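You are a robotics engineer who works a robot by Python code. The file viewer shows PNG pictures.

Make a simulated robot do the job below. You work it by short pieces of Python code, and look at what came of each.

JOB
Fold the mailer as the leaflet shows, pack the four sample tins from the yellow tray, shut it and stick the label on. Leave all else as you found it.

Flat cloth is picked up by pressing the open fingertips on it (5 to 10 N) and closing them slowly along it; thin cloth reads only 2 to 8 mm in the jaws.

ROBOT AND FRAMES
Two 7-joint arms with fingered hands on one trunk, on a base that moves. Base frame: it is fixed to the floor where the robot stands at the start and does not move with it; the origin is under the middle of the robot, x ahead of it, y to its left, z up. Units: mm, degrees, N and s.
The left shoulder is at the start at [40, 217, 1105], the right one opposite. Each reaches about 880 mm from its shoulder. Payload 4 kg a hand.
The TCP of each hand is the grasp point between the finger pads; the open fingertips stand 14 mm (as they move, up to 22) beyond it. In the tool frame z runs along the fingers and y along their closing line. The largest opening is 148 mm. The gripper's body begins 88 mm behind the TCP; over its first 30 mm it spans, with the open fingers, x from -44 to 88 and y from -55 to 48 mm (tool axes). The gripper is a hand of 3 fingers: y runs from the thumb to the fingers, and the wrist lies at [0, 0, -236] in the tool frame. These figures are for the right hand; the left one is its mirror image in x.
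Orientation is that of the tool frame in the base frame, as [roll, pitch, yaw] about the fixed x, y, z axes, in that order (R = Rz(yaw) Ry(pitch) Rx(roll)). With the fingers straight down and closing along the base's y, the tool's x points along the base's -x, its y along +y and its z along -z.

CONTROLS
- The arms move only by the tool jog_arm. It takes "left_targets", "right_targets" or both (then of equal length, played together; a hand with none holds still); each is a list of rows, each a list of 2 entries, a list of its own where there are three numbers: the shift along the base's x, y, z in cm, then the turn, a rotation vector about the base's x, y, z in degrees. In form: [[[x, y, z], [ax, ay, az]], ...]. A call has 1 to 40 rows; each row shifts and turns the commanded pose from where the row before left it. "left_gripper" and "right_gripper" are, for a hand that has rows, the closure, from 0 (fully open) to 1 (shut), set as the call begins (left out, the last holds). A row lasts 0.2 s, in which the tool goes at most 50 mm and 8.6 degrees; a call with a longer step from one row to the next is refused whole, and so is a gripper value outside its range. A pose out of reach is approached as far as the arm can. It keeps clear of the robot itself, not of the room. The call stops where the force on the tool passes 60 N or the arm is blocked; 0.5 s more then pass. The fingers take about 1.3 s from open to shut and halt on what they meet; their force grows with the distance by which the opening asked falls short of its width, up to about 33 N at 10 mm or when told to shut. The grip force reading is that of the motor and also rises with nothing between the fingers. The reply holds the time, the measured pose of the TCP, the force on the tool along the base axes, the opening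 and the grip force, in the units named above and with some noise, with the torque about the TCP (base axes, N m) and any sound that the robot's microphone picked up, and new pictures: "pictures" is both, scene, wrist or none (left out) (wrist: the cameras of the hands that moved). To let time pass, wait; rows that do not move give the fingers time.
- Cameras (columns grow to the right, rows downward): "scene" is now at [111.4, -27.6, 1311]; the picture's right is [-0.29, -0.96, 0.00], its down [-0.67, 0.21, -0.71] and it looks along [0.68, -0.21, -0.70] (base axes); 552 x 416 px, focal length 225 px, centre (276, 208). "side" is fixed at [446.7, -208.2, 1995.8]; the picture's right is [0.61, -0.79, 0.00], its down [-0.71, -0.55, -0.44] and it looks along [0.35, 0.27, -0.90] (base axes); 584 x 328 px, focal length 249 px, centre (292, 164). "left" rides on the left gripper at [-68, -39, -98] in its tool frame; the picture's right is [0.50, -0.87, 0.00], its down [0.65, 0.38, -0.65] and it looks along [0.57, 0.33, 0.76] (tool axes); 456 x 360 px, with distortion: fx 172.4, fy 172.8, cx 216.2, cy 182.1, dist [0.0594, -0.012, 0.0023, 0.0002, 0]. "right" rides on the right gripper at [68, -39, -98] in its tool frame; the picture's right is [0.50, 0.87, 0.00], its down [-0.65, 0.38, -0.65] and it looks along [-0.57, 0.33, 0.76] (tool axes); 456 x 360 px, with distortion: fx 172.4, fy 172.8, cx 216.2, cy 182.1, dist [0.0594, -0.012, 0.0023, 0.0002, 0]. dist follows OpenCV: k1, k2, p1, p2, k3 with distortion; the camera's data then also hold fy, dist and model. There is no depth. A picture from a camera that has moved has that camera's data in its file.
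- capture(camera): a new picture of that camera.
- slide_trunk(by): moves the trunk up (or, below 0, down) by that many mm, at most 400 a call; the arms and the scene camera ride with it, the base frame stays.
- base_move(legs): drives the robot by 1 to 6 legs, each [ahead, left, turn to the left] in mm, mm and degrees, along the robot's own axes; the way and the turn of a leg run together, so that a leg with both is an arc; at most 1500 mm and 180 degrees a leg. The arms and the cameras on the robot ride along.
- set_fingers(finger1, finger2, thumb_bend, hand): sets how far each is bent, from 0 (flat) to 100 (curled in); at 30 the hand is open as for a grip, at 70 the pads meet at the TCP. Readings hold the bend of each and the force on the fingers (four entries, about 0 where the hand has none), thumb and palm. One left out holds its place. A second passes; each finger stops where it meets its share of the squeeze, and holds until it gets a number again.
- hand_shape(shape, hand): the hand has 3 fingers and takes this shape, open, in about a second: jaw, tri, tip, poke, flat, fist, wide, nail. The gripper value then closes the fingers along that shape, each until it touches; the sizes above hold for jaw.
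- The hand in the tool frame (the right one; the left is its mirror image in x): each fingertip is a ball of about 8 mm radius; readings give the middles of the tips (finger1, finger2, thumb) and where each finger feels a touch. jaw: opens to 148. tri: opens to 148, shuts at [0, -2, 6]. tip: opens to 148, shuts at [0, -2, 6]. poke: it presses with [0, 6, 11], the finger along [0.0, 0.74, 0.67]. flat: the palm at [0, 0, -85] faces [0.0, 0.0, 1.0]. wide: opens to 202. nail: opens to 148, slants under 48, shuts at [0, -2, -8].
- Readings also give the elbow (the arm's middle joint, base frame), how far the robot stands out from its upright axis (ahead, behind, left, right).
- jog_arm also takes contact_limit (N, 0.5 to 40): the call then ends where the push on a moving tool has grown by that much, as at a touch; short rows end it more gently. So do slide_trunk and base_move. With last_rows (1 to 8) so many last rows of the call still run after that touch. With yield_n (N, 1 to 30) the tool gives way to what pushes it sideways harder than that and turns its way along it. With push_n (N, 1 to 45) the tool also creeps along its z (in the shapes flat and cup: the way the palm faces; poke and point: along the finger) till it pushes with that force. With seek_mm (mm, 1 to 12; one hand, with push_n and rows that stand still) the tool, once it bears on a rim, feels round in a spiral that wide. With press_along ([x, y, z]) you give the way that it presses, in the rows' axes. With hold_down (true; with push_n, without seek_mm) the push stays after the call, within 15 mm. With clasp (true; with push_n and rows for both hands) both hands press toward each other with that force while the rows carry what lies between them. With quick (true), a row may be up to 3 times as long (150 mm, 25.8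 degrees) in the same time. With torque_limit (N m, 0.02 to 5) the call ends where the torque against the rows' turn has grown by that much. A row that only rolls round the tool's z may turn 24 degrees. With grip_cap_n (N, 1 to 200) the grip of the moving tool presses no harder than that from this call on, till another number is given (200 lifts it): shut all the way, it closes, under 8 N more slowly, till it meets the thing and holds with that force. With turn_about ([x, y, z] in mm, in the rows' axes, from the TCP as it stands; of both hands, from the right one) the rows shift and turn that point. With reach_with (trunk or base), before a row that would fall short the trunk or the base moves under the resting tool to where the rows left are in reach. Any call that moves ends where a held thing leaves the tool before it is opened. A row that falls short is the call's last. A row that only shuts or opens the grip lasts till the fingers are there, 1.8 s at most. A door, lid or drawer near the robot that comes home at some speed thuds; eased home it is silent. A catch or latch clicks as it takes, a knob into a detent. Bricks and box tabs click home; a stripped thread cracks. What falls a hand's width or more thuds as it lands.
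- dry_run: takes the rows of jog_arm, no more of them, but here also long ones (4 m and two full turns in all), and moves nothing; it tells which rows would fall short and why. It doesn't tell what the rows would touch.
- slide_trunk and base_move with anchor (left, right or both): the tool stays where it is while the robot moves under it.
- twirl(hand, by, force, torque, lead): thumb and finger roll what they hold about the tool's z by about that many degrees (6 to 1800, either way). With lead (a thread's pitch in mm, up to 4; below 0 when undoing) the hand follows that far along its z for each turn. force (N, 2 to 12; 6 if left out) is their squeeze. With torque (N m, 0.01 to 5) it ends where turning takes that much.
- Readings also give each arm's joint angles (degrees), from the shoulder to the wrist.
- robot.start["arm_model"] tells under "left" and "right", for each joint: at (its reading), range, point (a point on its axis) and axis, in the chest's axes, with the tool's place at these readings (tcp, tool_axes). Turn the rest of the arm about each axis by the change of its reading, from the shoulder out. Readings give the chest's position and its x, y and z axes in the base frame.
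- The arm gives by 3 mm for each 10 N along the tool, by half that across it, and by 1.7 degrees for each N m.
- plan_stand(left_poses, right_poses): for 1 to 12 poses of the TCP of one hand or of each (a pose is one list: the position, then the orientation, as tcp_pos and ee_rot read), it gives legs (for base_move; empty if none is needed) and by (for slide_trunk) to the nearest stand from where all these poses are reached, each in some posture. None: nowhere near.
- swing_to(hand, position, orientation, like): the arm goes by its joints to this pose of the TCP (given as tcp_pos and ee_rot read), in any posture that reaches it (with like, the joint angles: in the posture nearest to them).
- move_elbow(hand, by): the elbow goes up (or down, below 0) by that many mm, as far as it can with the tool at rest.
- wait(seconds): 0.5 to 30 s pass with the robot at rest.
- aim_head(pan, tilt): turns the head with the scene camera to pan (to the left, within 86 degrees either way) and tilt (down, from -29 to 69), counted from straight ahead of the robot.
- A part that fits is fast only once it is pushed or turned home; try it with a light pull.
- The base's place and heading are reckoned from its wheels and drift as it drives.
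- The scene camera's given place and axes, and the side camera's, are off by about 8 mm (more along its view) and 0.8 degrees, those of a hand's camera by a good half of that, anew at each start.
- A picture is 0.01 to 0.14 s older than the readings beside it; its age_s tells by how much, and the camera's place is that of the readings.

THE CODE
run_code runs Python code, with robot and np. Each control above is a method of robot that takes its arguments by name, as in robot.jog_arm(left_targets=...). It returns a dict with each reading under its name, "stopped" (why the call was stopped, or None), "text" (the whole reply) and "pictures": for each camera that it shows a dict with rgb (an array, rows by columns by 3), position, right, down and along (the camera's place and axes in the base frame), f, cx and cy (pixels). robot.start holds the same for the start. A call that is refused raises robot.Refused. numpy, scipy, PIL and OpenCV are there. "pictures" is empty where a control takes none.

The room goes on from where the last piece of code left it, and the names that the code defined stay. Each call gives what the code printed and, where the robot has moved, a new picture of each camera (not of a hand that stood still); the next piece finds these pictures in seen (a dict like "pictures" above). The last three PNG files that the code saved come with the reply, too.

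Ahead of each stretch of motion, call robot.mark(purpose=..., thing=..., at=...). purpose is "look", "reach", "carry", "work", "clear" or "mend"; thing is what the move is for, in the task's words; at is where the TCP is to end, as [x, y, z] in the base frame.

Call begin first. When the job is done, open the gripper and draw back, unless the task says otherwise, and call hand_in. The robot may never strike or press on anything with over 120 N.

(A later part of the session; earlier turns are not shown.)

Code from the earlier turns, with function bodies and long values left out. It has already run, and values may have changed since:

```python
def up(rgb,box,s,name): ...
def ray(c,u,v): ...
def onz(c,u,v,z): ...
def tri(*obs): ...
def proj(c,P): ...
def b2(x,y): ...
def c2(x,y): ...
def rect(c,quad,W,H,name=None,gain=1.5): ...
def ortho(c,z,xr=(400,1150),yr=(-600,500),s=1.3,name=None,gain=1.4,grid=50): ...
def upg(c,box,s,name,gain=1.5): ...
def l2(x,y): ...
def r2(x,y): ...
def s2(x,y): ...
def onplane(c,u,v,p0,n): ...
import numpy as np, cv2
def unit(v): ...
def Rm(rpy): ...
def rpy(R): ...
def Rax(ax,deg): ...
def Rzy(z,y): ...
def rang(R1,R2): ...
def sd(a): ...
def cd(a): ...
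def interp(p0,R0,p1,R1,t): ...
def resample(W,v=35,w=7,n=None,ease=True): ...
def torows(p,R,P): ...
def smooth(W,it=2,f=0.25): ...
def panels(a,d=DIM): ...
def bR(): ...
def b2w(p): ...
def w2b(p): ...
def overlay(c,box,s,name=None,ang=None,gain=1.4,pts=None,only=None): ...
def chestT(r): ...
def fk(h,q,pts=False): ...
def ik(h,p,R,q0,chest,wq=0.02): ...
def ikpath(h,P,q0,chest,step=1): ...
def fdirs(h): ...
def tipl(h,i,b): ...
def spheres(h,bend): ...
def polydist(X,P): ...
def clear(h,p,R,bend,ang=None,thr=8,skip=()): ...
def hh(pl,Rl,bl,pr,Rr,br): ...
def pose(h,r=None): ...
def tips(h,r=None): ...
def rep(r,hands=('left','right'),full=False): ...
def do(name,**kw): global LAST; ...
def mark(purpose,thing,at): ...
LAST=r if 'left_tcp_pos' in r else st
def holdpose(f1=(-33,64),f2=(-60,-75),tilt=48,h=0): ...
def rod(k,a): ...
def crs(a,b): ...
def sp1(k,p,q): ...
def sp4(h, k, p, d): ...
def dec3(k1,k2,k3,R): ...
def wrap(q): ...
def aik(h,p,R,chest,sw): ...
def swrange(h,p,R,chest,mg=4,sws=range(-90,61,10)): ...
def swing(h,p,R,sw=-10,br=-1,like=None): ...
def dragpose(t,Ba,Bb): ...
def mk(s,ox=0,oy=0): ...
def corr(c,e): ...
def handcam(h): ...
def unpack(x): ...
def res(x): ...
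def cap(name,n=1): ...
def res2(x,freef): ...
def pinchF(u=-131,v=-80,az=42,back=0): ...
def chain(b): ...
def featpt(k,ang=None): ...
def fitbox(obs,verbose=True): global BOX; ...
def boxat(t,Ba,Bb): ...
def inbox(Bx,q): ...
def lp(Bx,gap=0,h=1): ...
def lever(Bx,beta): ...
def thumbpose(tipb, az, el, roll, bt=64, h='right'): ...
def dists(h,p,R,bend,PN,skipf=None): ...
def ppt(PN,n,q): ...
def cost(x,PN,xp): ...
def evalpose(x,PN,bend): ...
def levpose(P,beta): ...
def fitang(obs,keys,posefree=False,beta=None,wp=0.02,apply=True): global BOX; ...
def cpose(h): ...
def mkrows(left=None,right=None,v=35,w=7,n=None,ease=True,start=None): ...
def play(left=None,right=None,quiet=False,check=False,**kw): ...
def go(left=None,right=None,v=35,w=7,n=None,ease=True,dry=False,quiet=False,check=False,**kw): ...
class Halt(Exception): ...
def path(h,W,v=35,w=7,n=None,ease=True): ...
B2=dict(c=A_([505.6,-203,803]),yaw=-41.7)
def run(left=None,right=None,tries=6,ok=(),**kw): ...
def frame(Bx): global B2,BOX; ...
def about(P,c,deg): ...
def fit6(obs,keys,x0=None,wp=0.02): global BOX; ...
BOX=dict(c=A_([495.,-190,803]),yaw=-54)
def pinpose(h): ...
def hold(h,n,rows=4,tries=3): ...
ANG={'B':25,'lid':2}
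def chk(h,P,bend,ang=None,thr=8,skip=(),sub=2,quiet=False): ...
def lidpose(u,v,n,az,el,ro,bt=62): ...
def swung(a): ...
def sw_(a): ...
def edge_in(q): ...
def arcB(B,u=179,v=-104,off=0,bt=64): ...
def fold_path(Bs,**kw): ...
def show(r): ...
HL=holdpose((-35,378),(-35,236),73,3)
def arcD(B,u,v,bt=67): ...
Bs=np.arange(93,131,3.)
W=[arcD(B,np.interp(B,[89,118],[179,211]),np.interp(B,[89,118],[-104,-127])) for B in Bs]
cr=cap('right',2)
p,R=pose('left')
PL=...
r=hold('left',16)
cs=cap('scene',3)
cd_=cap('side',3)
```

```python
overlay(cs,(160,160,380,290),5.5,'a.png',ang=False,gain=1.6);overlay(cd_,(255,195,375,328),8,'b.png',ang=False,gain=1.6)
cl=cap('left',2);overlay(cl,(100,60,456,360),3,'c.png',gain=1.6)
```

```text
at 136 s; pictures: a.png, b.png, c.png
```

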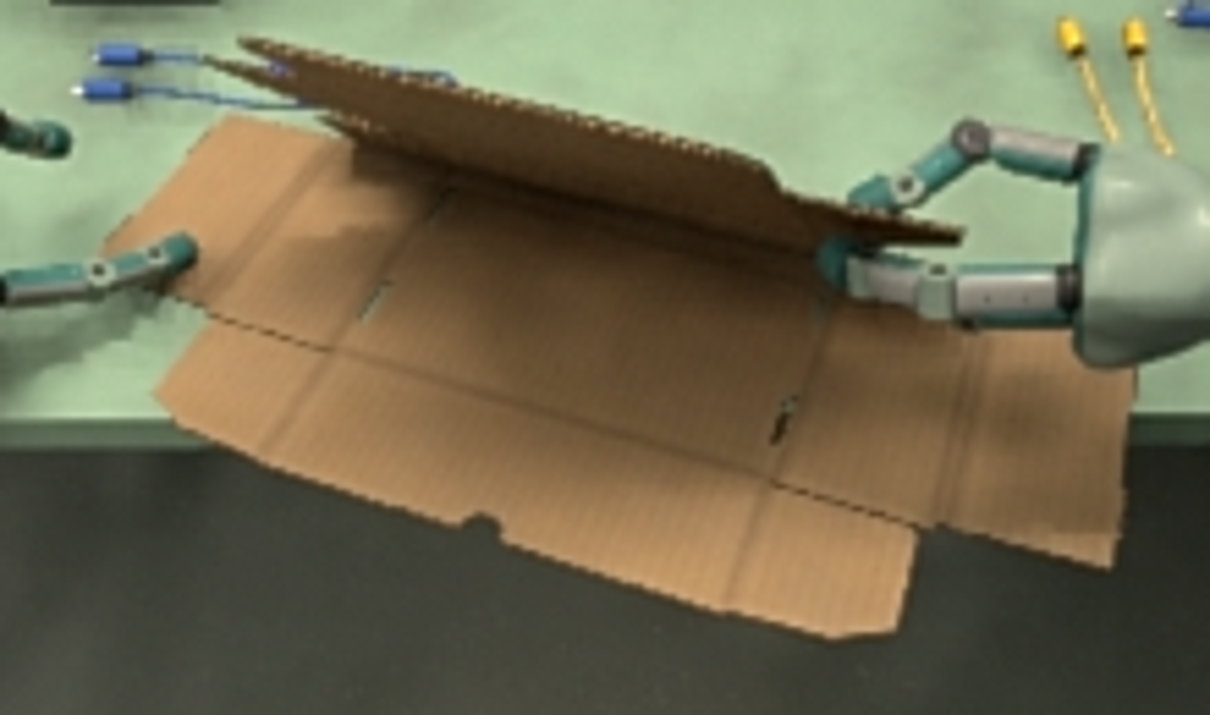

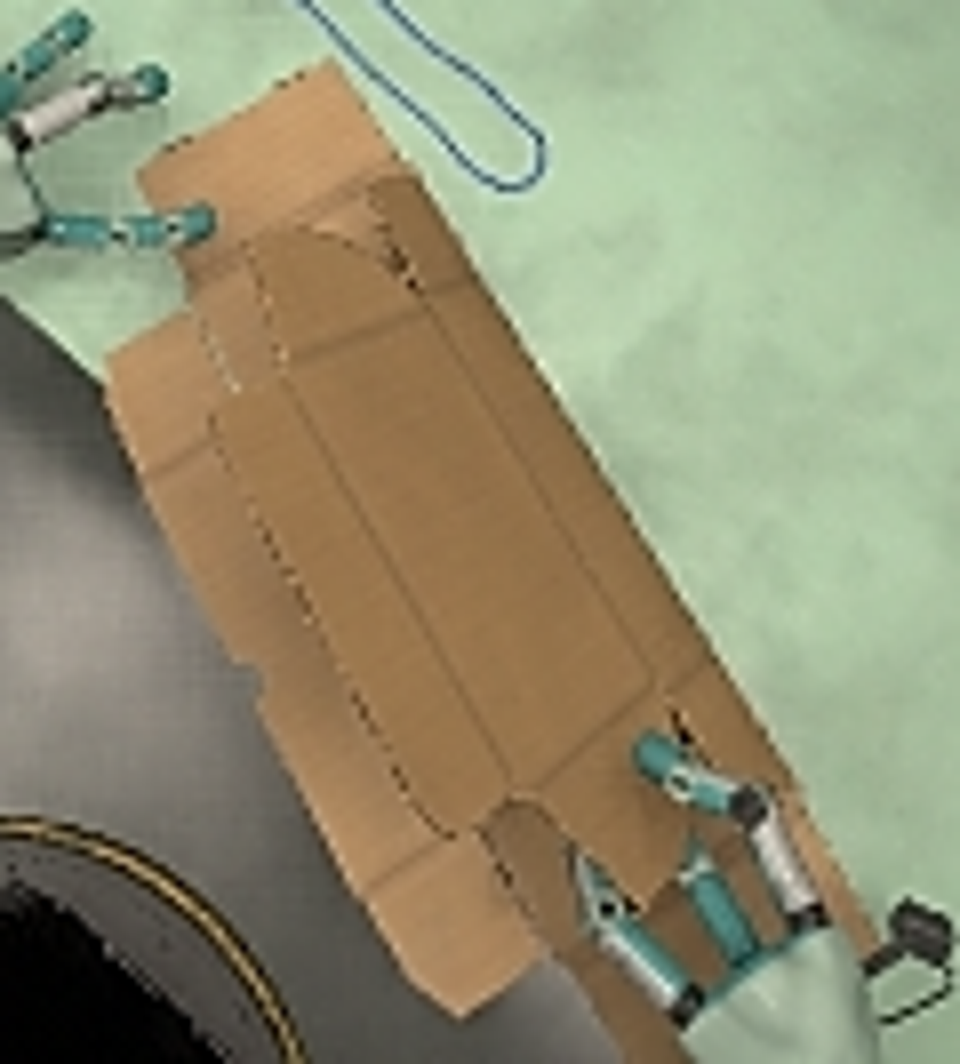

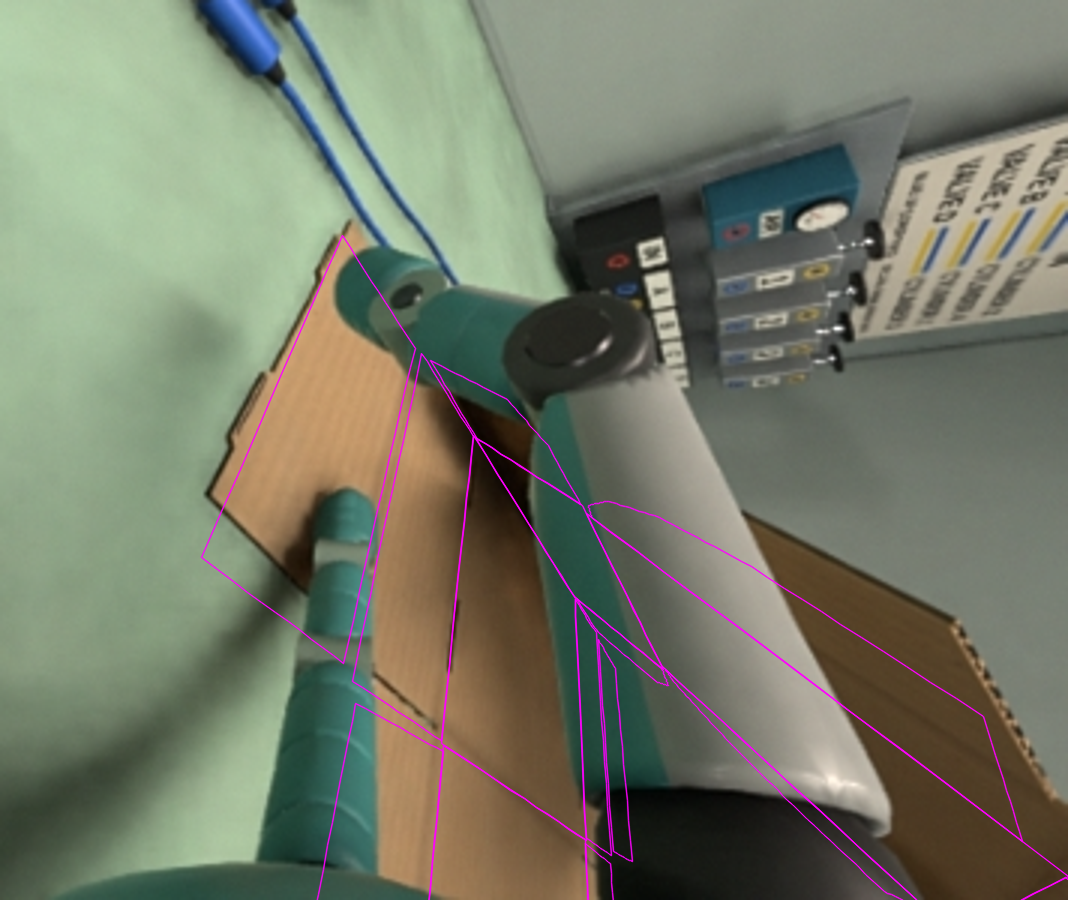

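```python
obs=[(cs,mk(5.5,160,160),{'Ft_R':(724,612),'Ft_L':(257,460),'C_FR':(774,484),'C_FL':(331,350),'I_FR':(1112,569),'I_BL':(224,115),'So_FR':(775,442),'So_FL':(362,320),'Df_L':(203,58),'Df_R':(963,234)}),
     (cd_,mk(8,255,195),{'Ft_R':(362,898),'Ft_L':(145,478),'I_BL':(331,58),'I_FL':(138,172),'Lh_L':(420,299),'Lh_R':(665,692),'Lf_R':(520,795),'Lf_L':(278,372)}),
     (cl,mk(3,100,60),{'I_FL':(208,495),'I_BL':(351,220)})]
x=fitang(obs,['B','lid'],posefree=True);frame(dict(c=BOX['c'],yaw=BOX['yaw']));print(BOX,w2b(tips('right')))
PN=panels(ANG);t=np.linalg.inv(PN['_lid'])@np.r_[w2b(tips('right')[2]),1];print('thumb in lid frame',t)
print([round(edge_in(q)) for q in [(-22,0),(-50,-127),(76,-119)]])
```

```text
{'B': 125.9, 'lid': 4.7} dpose [ 0.7  2.5 -3.   0. ] rms 0.53
{'c': array([ 583.2, -227.3,  803. ]), 'yaw': np.float64(-22.191251465399304)} [[  -4.1 -137.5   86.9]
 [ -29.8 -131.3  110.6]
 [   3.5 -134.1  108.9]]
thumb in lid frame [ 206.6 -134.1   -9.5    1. ]
[52, -19, 102]
at 136 s; pictures: none, as the robot has not moved
```

```python
def arcD(B,u=206.6,v=-132,bt=67,lid=5):
    Bp=B+lid
    az=np.interp(Bp,[60,90,120,140,165],[92,88,86,87,88]);el=np.interp(Bp,[90,140,165],[16,14,16]);ro=np.interp(Bp,[60,90,140,165],[-61,-91,-137,-160])
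    return thumbpose(ppt(panels({'B':B,'lid':lid}),'lid',[u,v,-9.5]),az,el,ro,bt)
for B in (150,158,161): print(B,clear('right',*arcD(B),(66,61,67),{'B':B,'lid':5},thr=7))
W=[arcD(B) for B in np.arange(129,161.1,4.)]
mark('work','mailer back wall',W[-1][0])
r=run(right=path('right',W,v=14,w=6)+[W[-1]]*4,quiet=True,check=True);show(r)
ANG.update({'B':161,'lid':5})
cs=cap('scene',3);cd_=cap('side',3);cr=cap('right',2)
overlay(cs,(130,80,430,330),4,'a.png');overlay(cd_,(240,180,400,328),7,'b.png');overlay(cr,(0,0,456,360),2.5,'c.png')
```

```text
150 {'DR:f0.2': 4.3, 'DR:tip0': 4.6, 'DR:f1.1': 4.8, 'DR:f1.2': 5.3, 'DR:f2.2': 4.0, 'DR:tip2': 0.5}
158 {'DR:f0.2': 4.2, 'DR:tip0': 4.6, 'DR:f1.1': 2.8, 'DR:f1.2': 4.1, 'DR:tip1': 6.9, 'DR:f2.2': 4.1, 'DR:tip2': 0.5}
161 {'DR:f0.2': 4.4, 'DR:tip0': 4.8, 'DR:f1.1': 1.6, 'DR:f1.2': 3.2, 'DR:tip1': 6.4, 'DR:f2.2': 4.1, 'DR:tip2': 0.5, 'SR:f0.1': 3.7, 'IR:f0.1': 6.6}
t 138.6 B~ 161.2 [0.1, 3.8, 0.0, 0.0, 11.4, 0.0] [ 2.7 -3.3  7.8] now [ 2.3 -3.2  7.2] [66.0, 61.0, 65.0] [None, [-45.5, 16.9, -33.5], [1.0, -15.7, 10.0]] [ -42.9 -132.9   53.4] 16
at 140 s; pictures: scene, right, left, side, a.png, b.png, c.png
```

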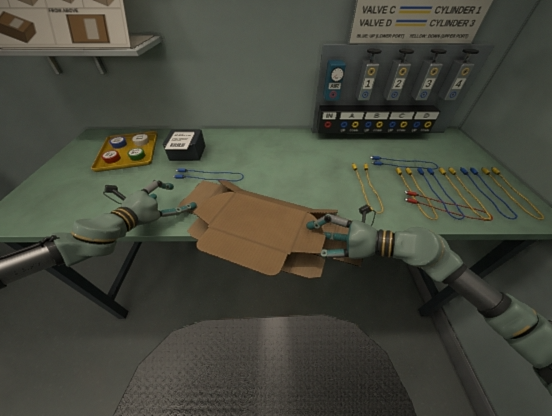

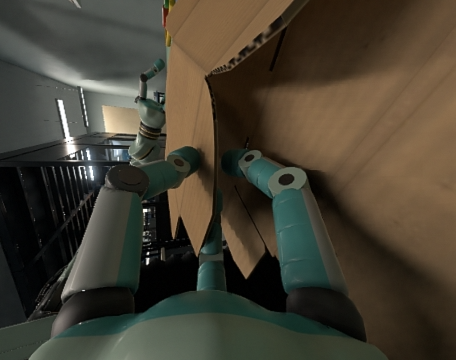

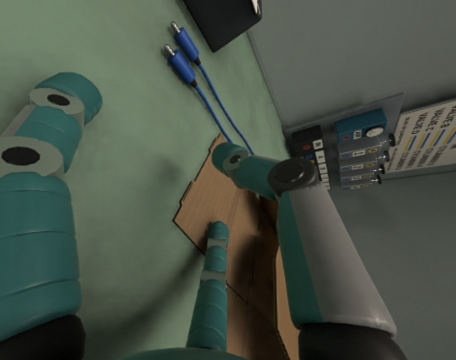

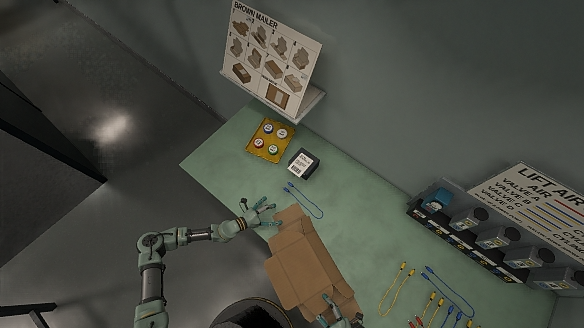

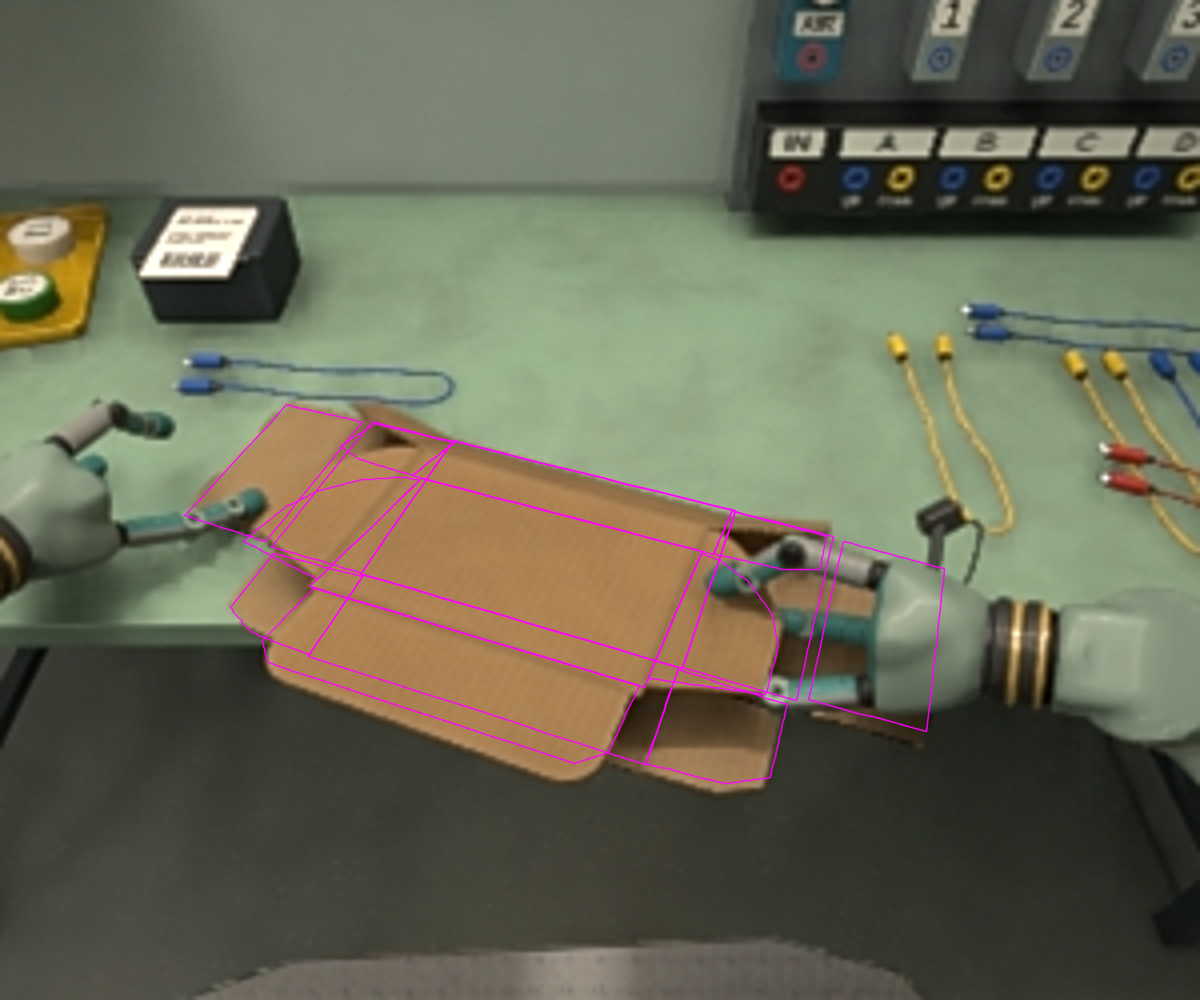

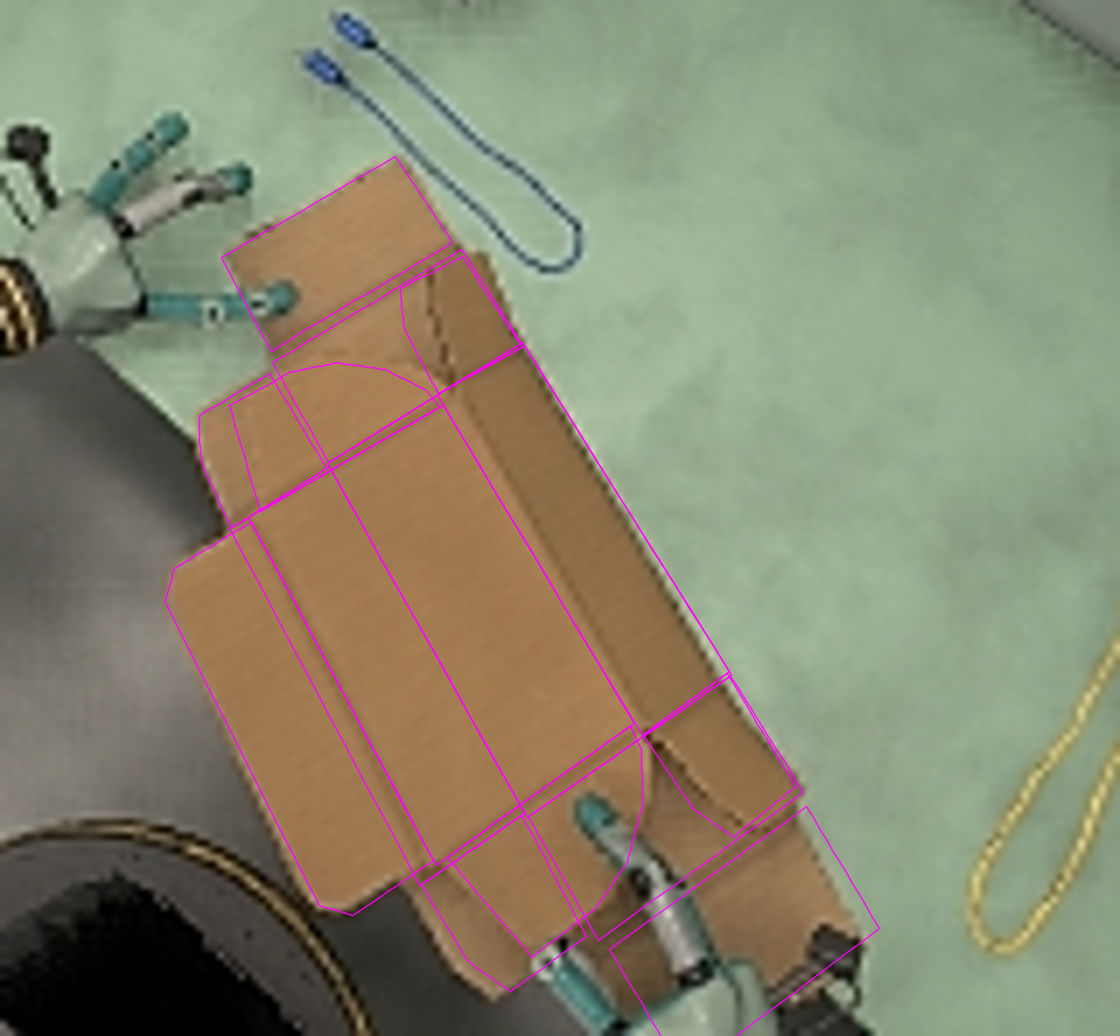

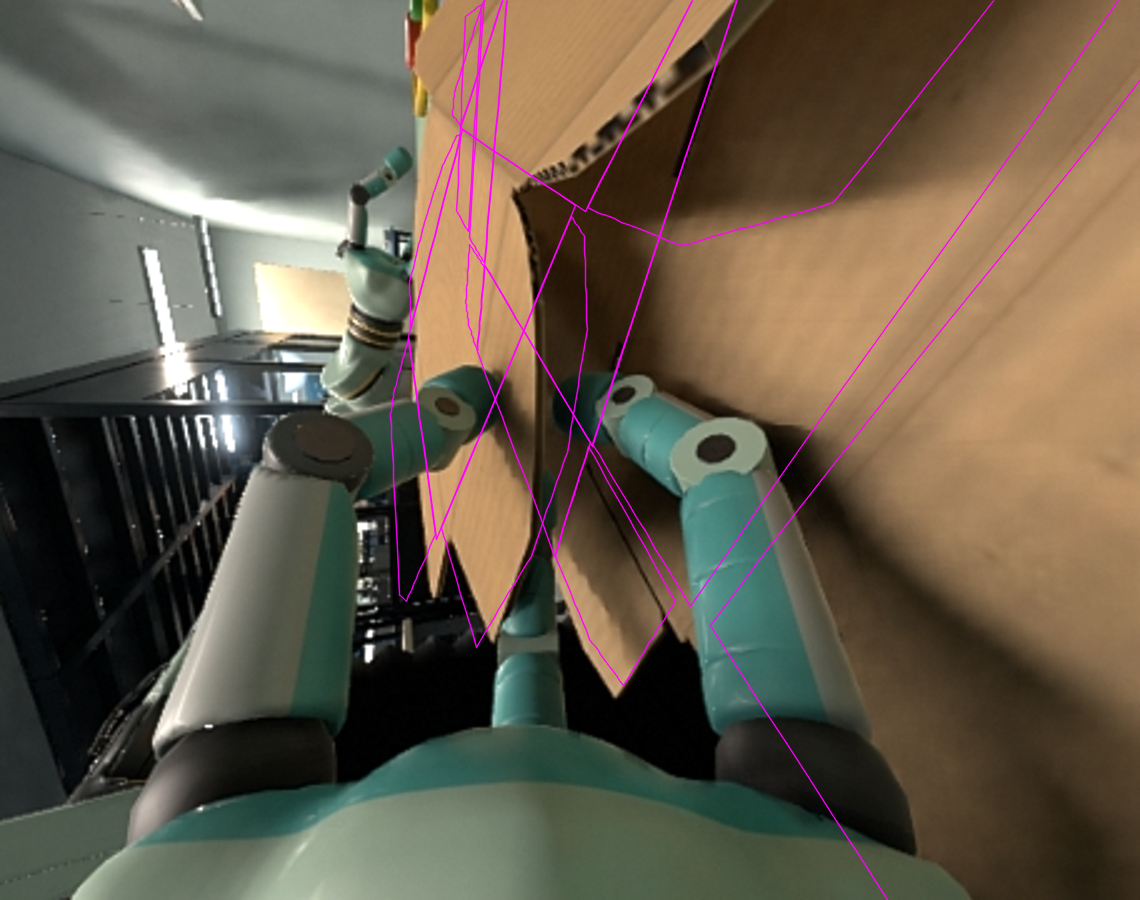

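```python
overlay(cs,(170,165,380,290),5.7,'a.png',ang=False,gain=1.6);overlay(cd_,(255,195,375,328),8,'b.png',ang=False,gain=1.6)
cl=cap('left',2);overlay(cr,(120,0,380,280),4,'c.png',gain=1.4,ang=False)
```

```text
at 140 s; pictures: a.png, b.png, c.png
```

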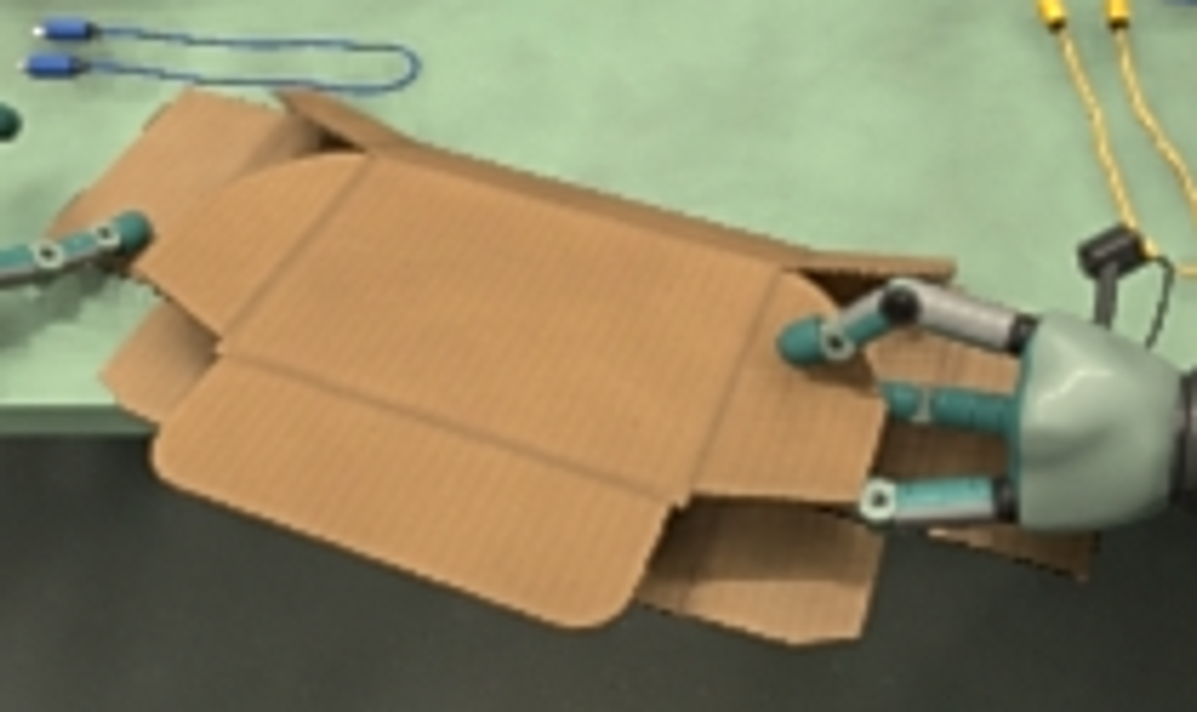

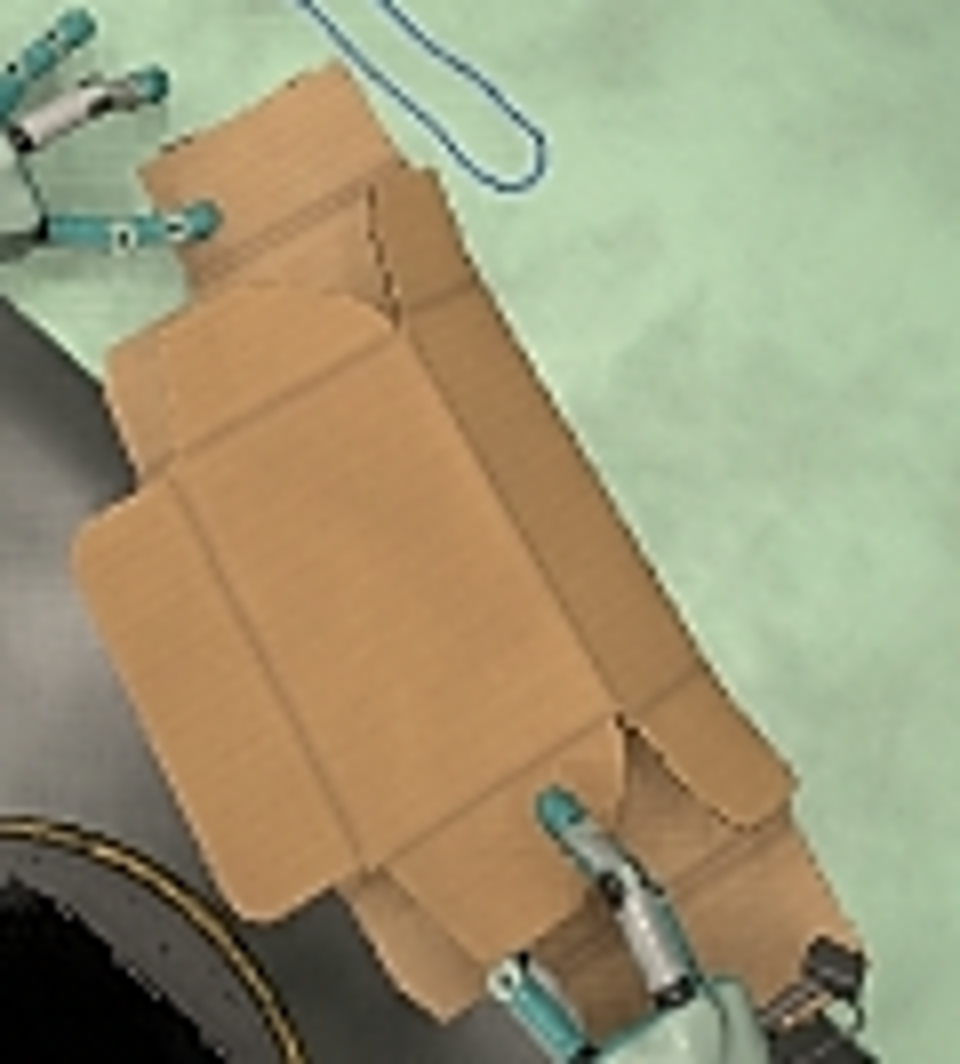

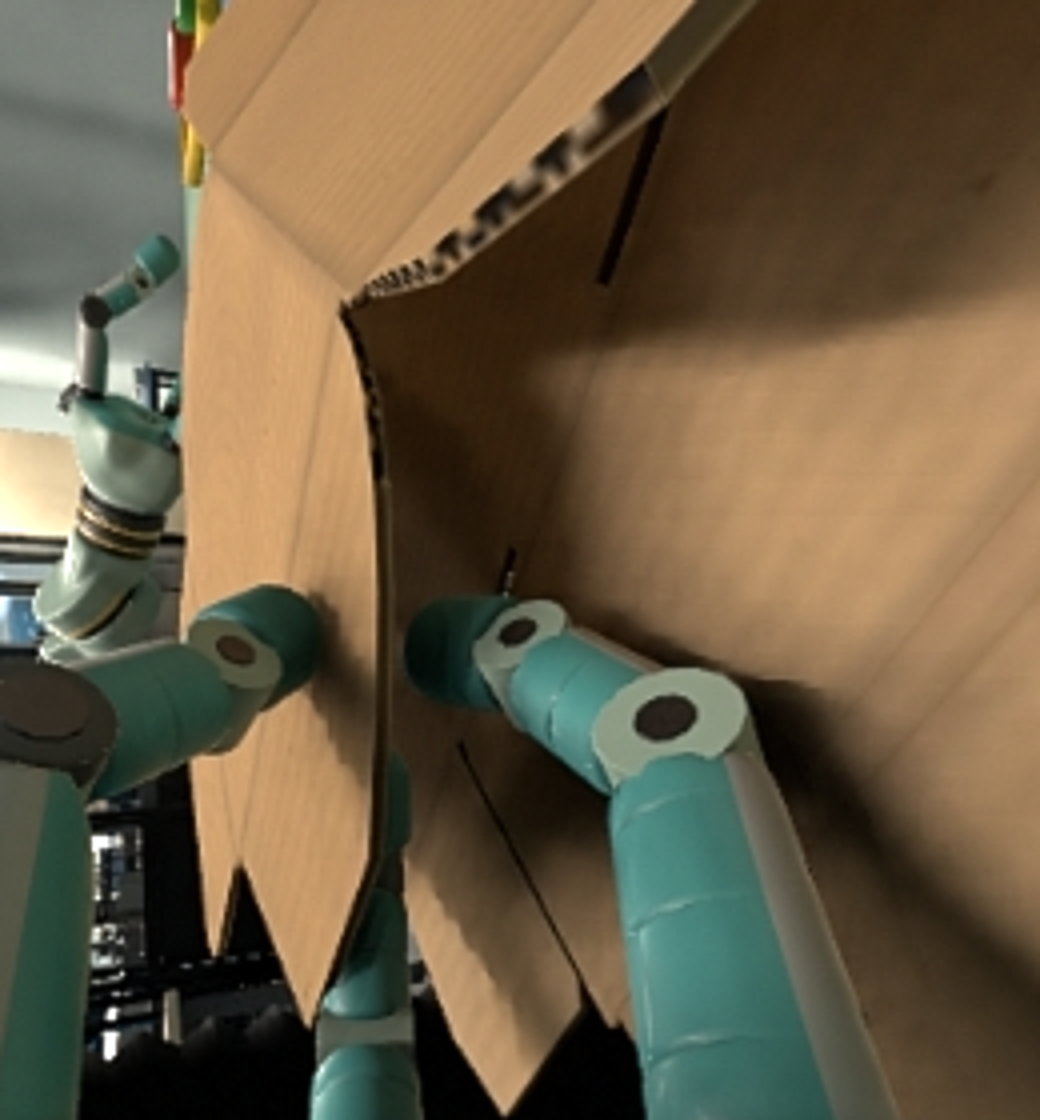

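```python
obs=[(cs,mk(5.7,170,165),{'Lh_L':(372,154),'Lh_R':(785,266),'Lf_L':(217,351),'Lf_R':(686,505),'I_FR':(1087,579),'I_BL':(187,88),'E_BR':(950,262),'E_BL':(275,91),'Df_L':(128,264),'Es_BR':(952,279)}),
     (cd_,mk(8,255,195),{'I_BL':(336,60),'I_FL':(138,170),'Lh_L':(400,325),'Lh_R':(618,712),'Lf_R':(365,872),'Lf_L':(168,468),'Es_BL':(435,171),'E_BL':(371,185),'Es_BR':(797,780),'E_BR':(748,829),'C_BR':(700,668),'C_BL':(476,283)})]
ANG.update({'B':140,'lid':30,'BL':-12,'BR':-12});Bsave=dict(B2)
x=fit6(obs,['B','lid','BL','BR'])
overlay(cs,(170,165,380,290),5.7,'a.png',gain=1.6);overlay(cr,(120,0,380,280),4,'c.png',gain=1.4)
frame(Bsave)
```

```text
{'B': 143.6, 'lid': 37.8, 'BL': -13.0, 'BR': -16.5} c,yaw,pitch(v),roll(u) [ 575.4 -225.4  806.8  -24.     4.5    0.5] rms 0.64
at 140 s; pictures: a.png, c.png
```

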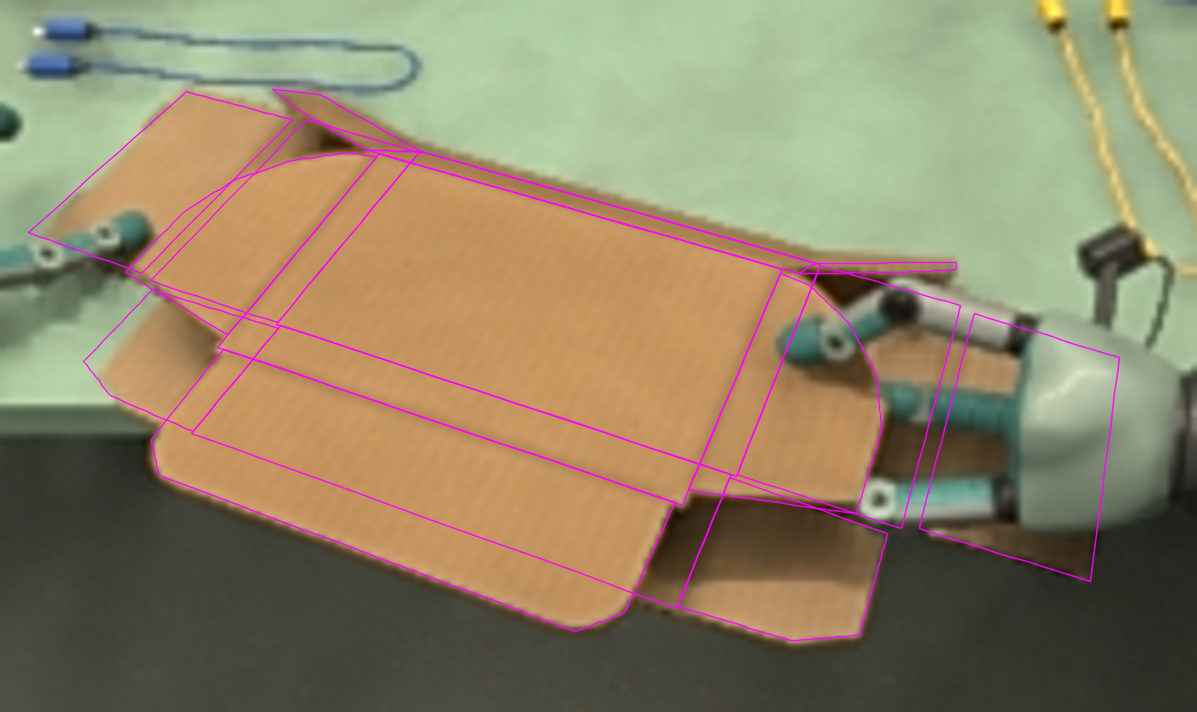

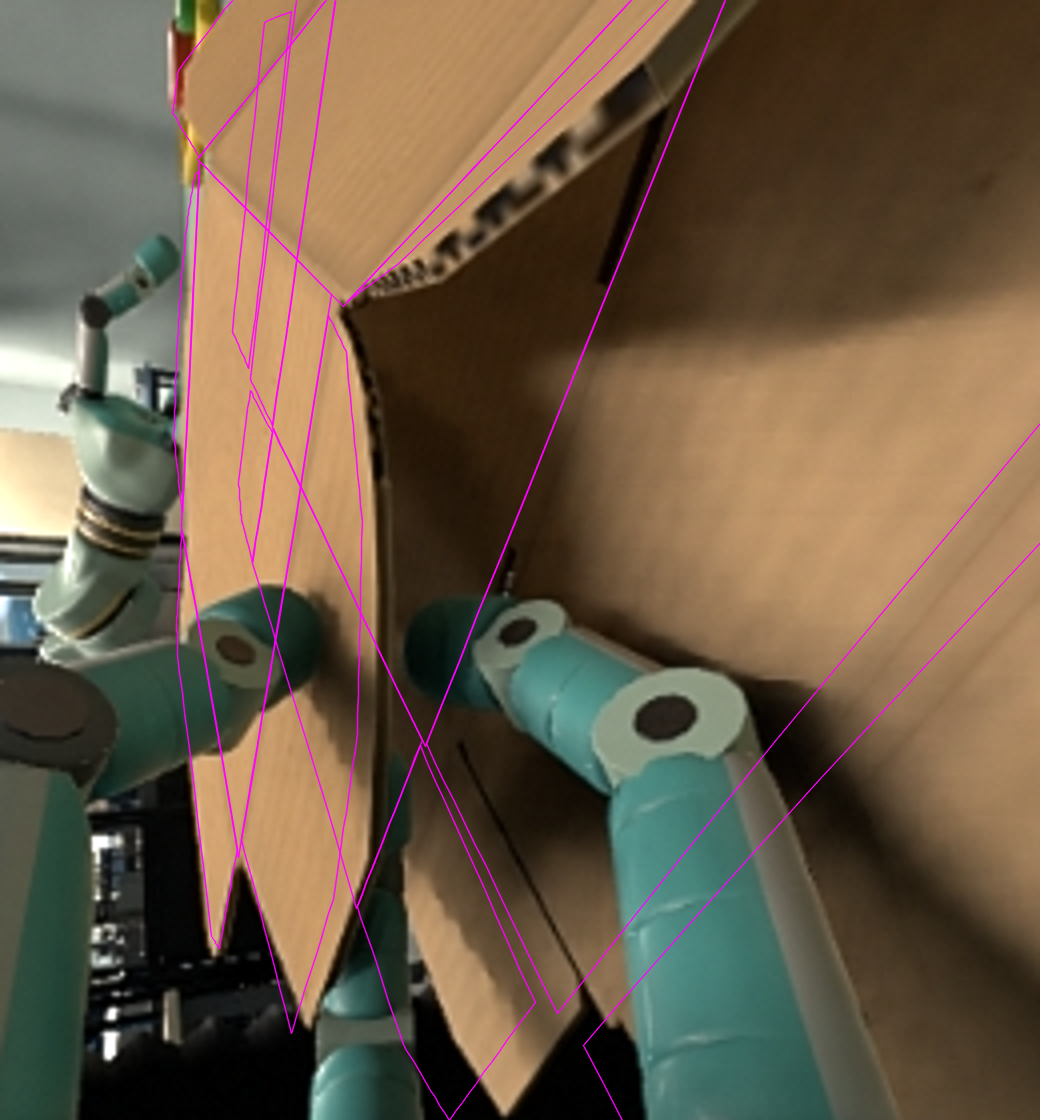

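```python
def arcE(B,lid,u=206.6,v=-132,bt=67,dro=0):
    Bp=B+lid
    az=np.interp(Bp,[30,60,90,120,140,165],[93,92,88,86,87,88]);el=np.interp(Bp,[30,90,140,165],[18,16,14,16]);ro=np.interp(Bp,[30,60,90,140,165,180],[-26,-61,-91,-139,-161,-168])
    return thumbpose(ppt(panels({'B':B,'lid':lid}),'lid',[u,v,-9.5]),az,el,ro+dro,bt)
W=[arcE(140,35),arcE(140,25),arcE(136,18),arcE(126,15),arcE(116,14),arcE(106,13)]
mark('work','mailer back wall',W[-1][0])
r=run(right=path('right',W,v=14,w=6)+[W[-1]]*3,quiet=True,check=True);show(r)
ANG.update({'B':106,'lid':13,'BL':0,'BR':0})
cs=cap('scene',3);cd_=cap('side',3);cr=cap('right',2)
overlay(cs,(130,80,430,330),4,'a.png');overlay(cd_,(240,180,400,328),7,'b.png');overlay(cr,(0,0,456,360),2.5,'c.png')
```

```text
t 143.7 B~ 115.2 [0.0, 0.1, 0.0, 0.0, 0.2, 0.0] [ 0.1 -0.2  0.1] now [-0.1 -0.9  0.2] [66.0, 61.0, 67.0] None [  32.5 -132.   120.8] 16
at 144 s; pictures: scene, right, side, a.png, b.png, c.png
```

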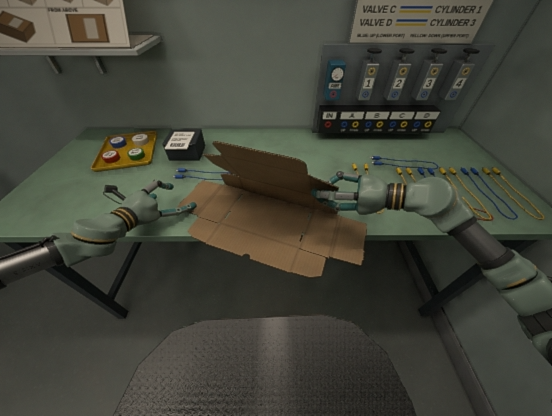

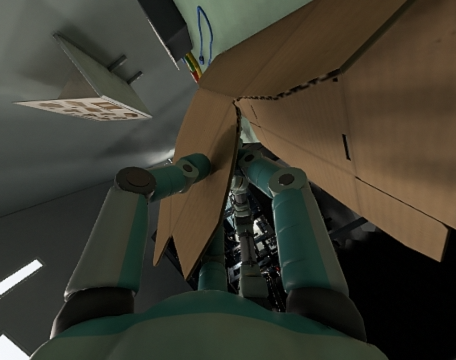

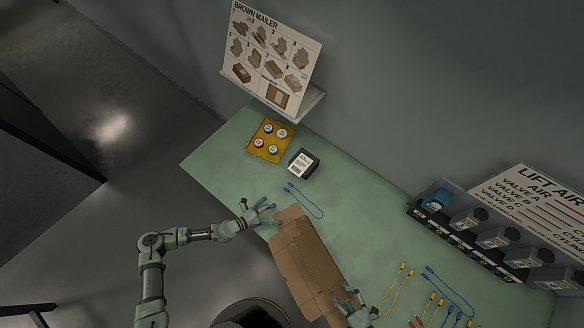

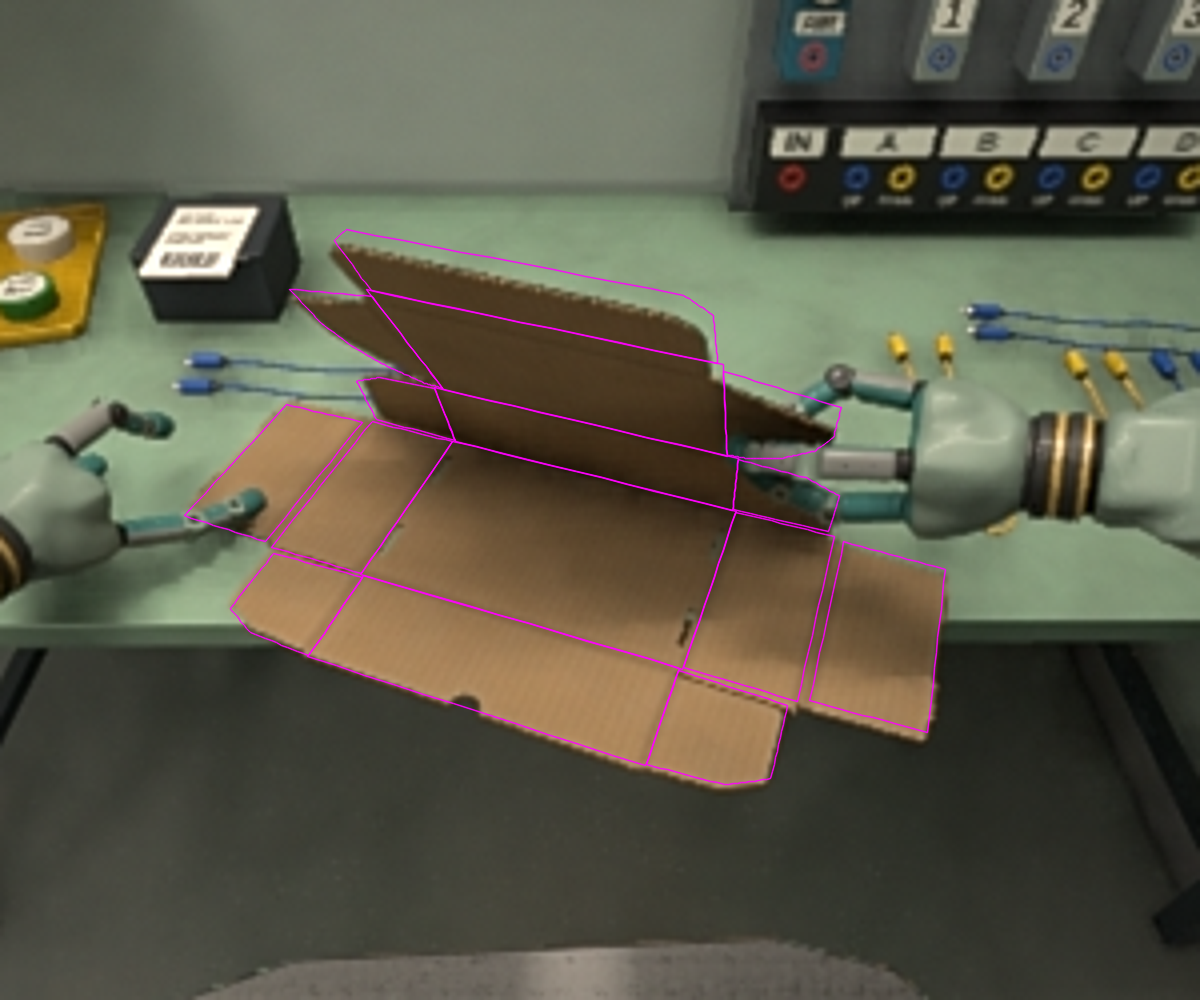

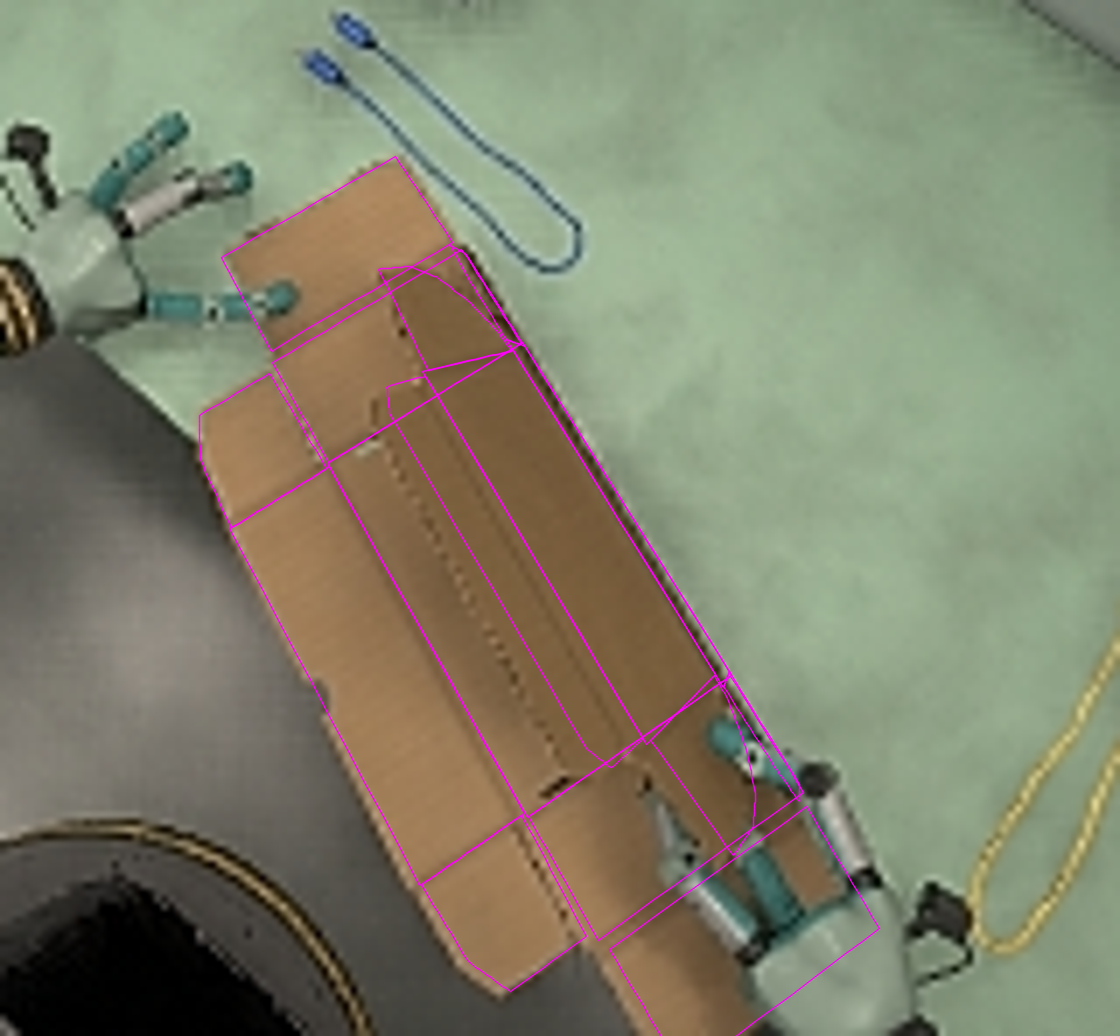

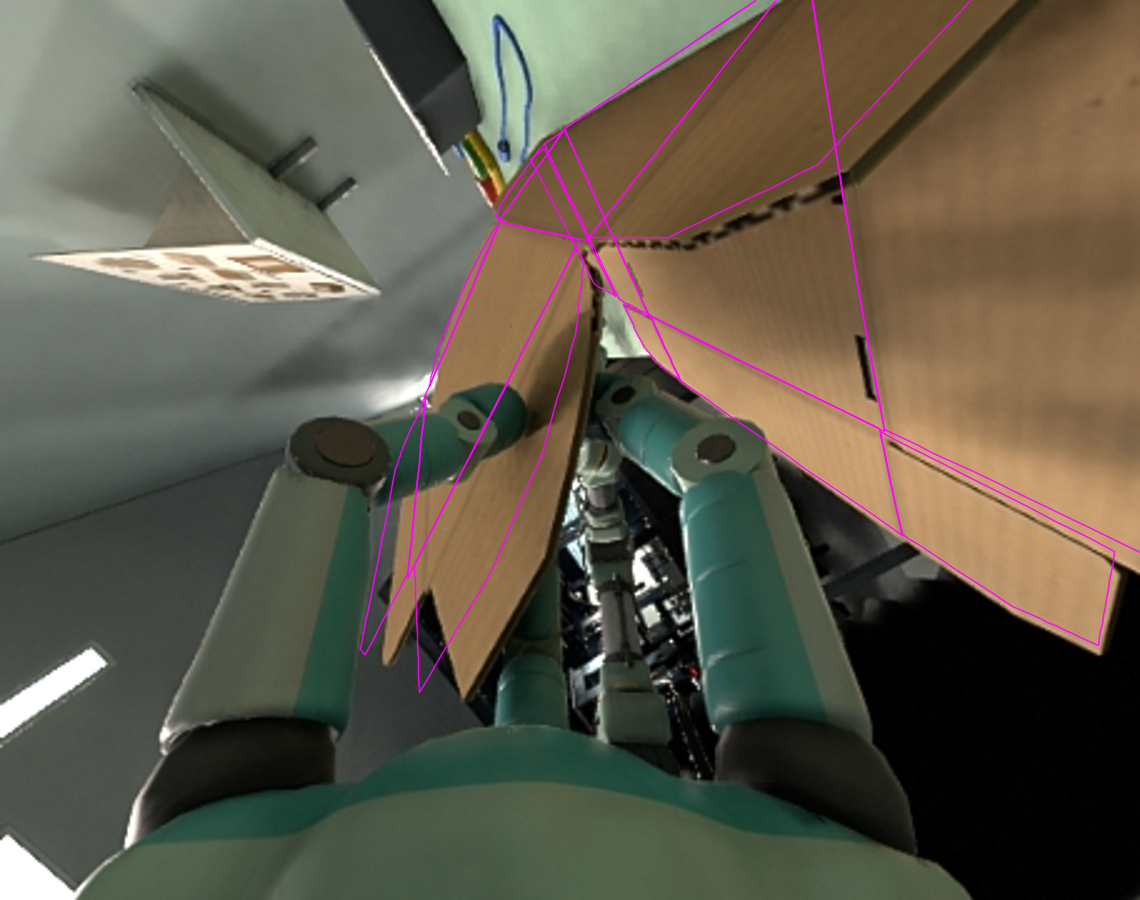

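```python
r=do('set_fingers',finger1=48,finger2=40,hand='right');show(r)
W=[arcE(B,16,v=-130) for B in (100,92,84,76)]
print(clear('right',*W[-1],(48,40,67),{'B':88,'lid':16},thr=12))
mark('clear','mailer back wall',W[-1][0])
r=run(right=path('right',W,v=14,w=6)+[W[-1]]*2,quiet=True,check=True);show(r)
ANG.update({'B':84,'lid':16})
cs=cap('scene',3);cd_=cap('side',3);cr=cap('right',2)
overlay(cs,(130,80,430,330),4,'a.png');overlay(cd_,(240,180,400,328),7,'b.png');overlay(cr,(0,0,456,360),2.5,'c.png')
```

```text
t 144.8 B~ 115.3 [0.1, 0.0, 0.0, 0.0, 0.5, 0.1] [ 0.3 -0.3 -0.1] now [ 0.4 -0.3 -0.8] [48.0, 40.0, 67.0] [None, None, [-0.8, -4.2, 5.5]] [  32.3 -132.   120.8] 16
{'BR:f0.2': 10.3, 'BR:tip0': 9.4, 'lid:f1.2': -2.4, 'lid:tip1': -7.9, 'DR:f0.2': 2.3, 'DR:tip0': 2.2, 'DR:f1.0': -4.8, 'DR:f1.1': -8.0, 'DR:f1.2': -8.9, 'DR:tip1': -8.6}
t 146.8 B~ 86.2 [0.0, 0.0, 0.0, 0.1, 0.0, 0.0] [ 0.4 -0.2 -0.2] now [-0.4  0.4 -0.5] [48.0, 40.0, 67.0] None [  96.5 -130.2  125.6] 16
at 147 s; pictures: scene, right, side, a.png, b.png, c.png
```

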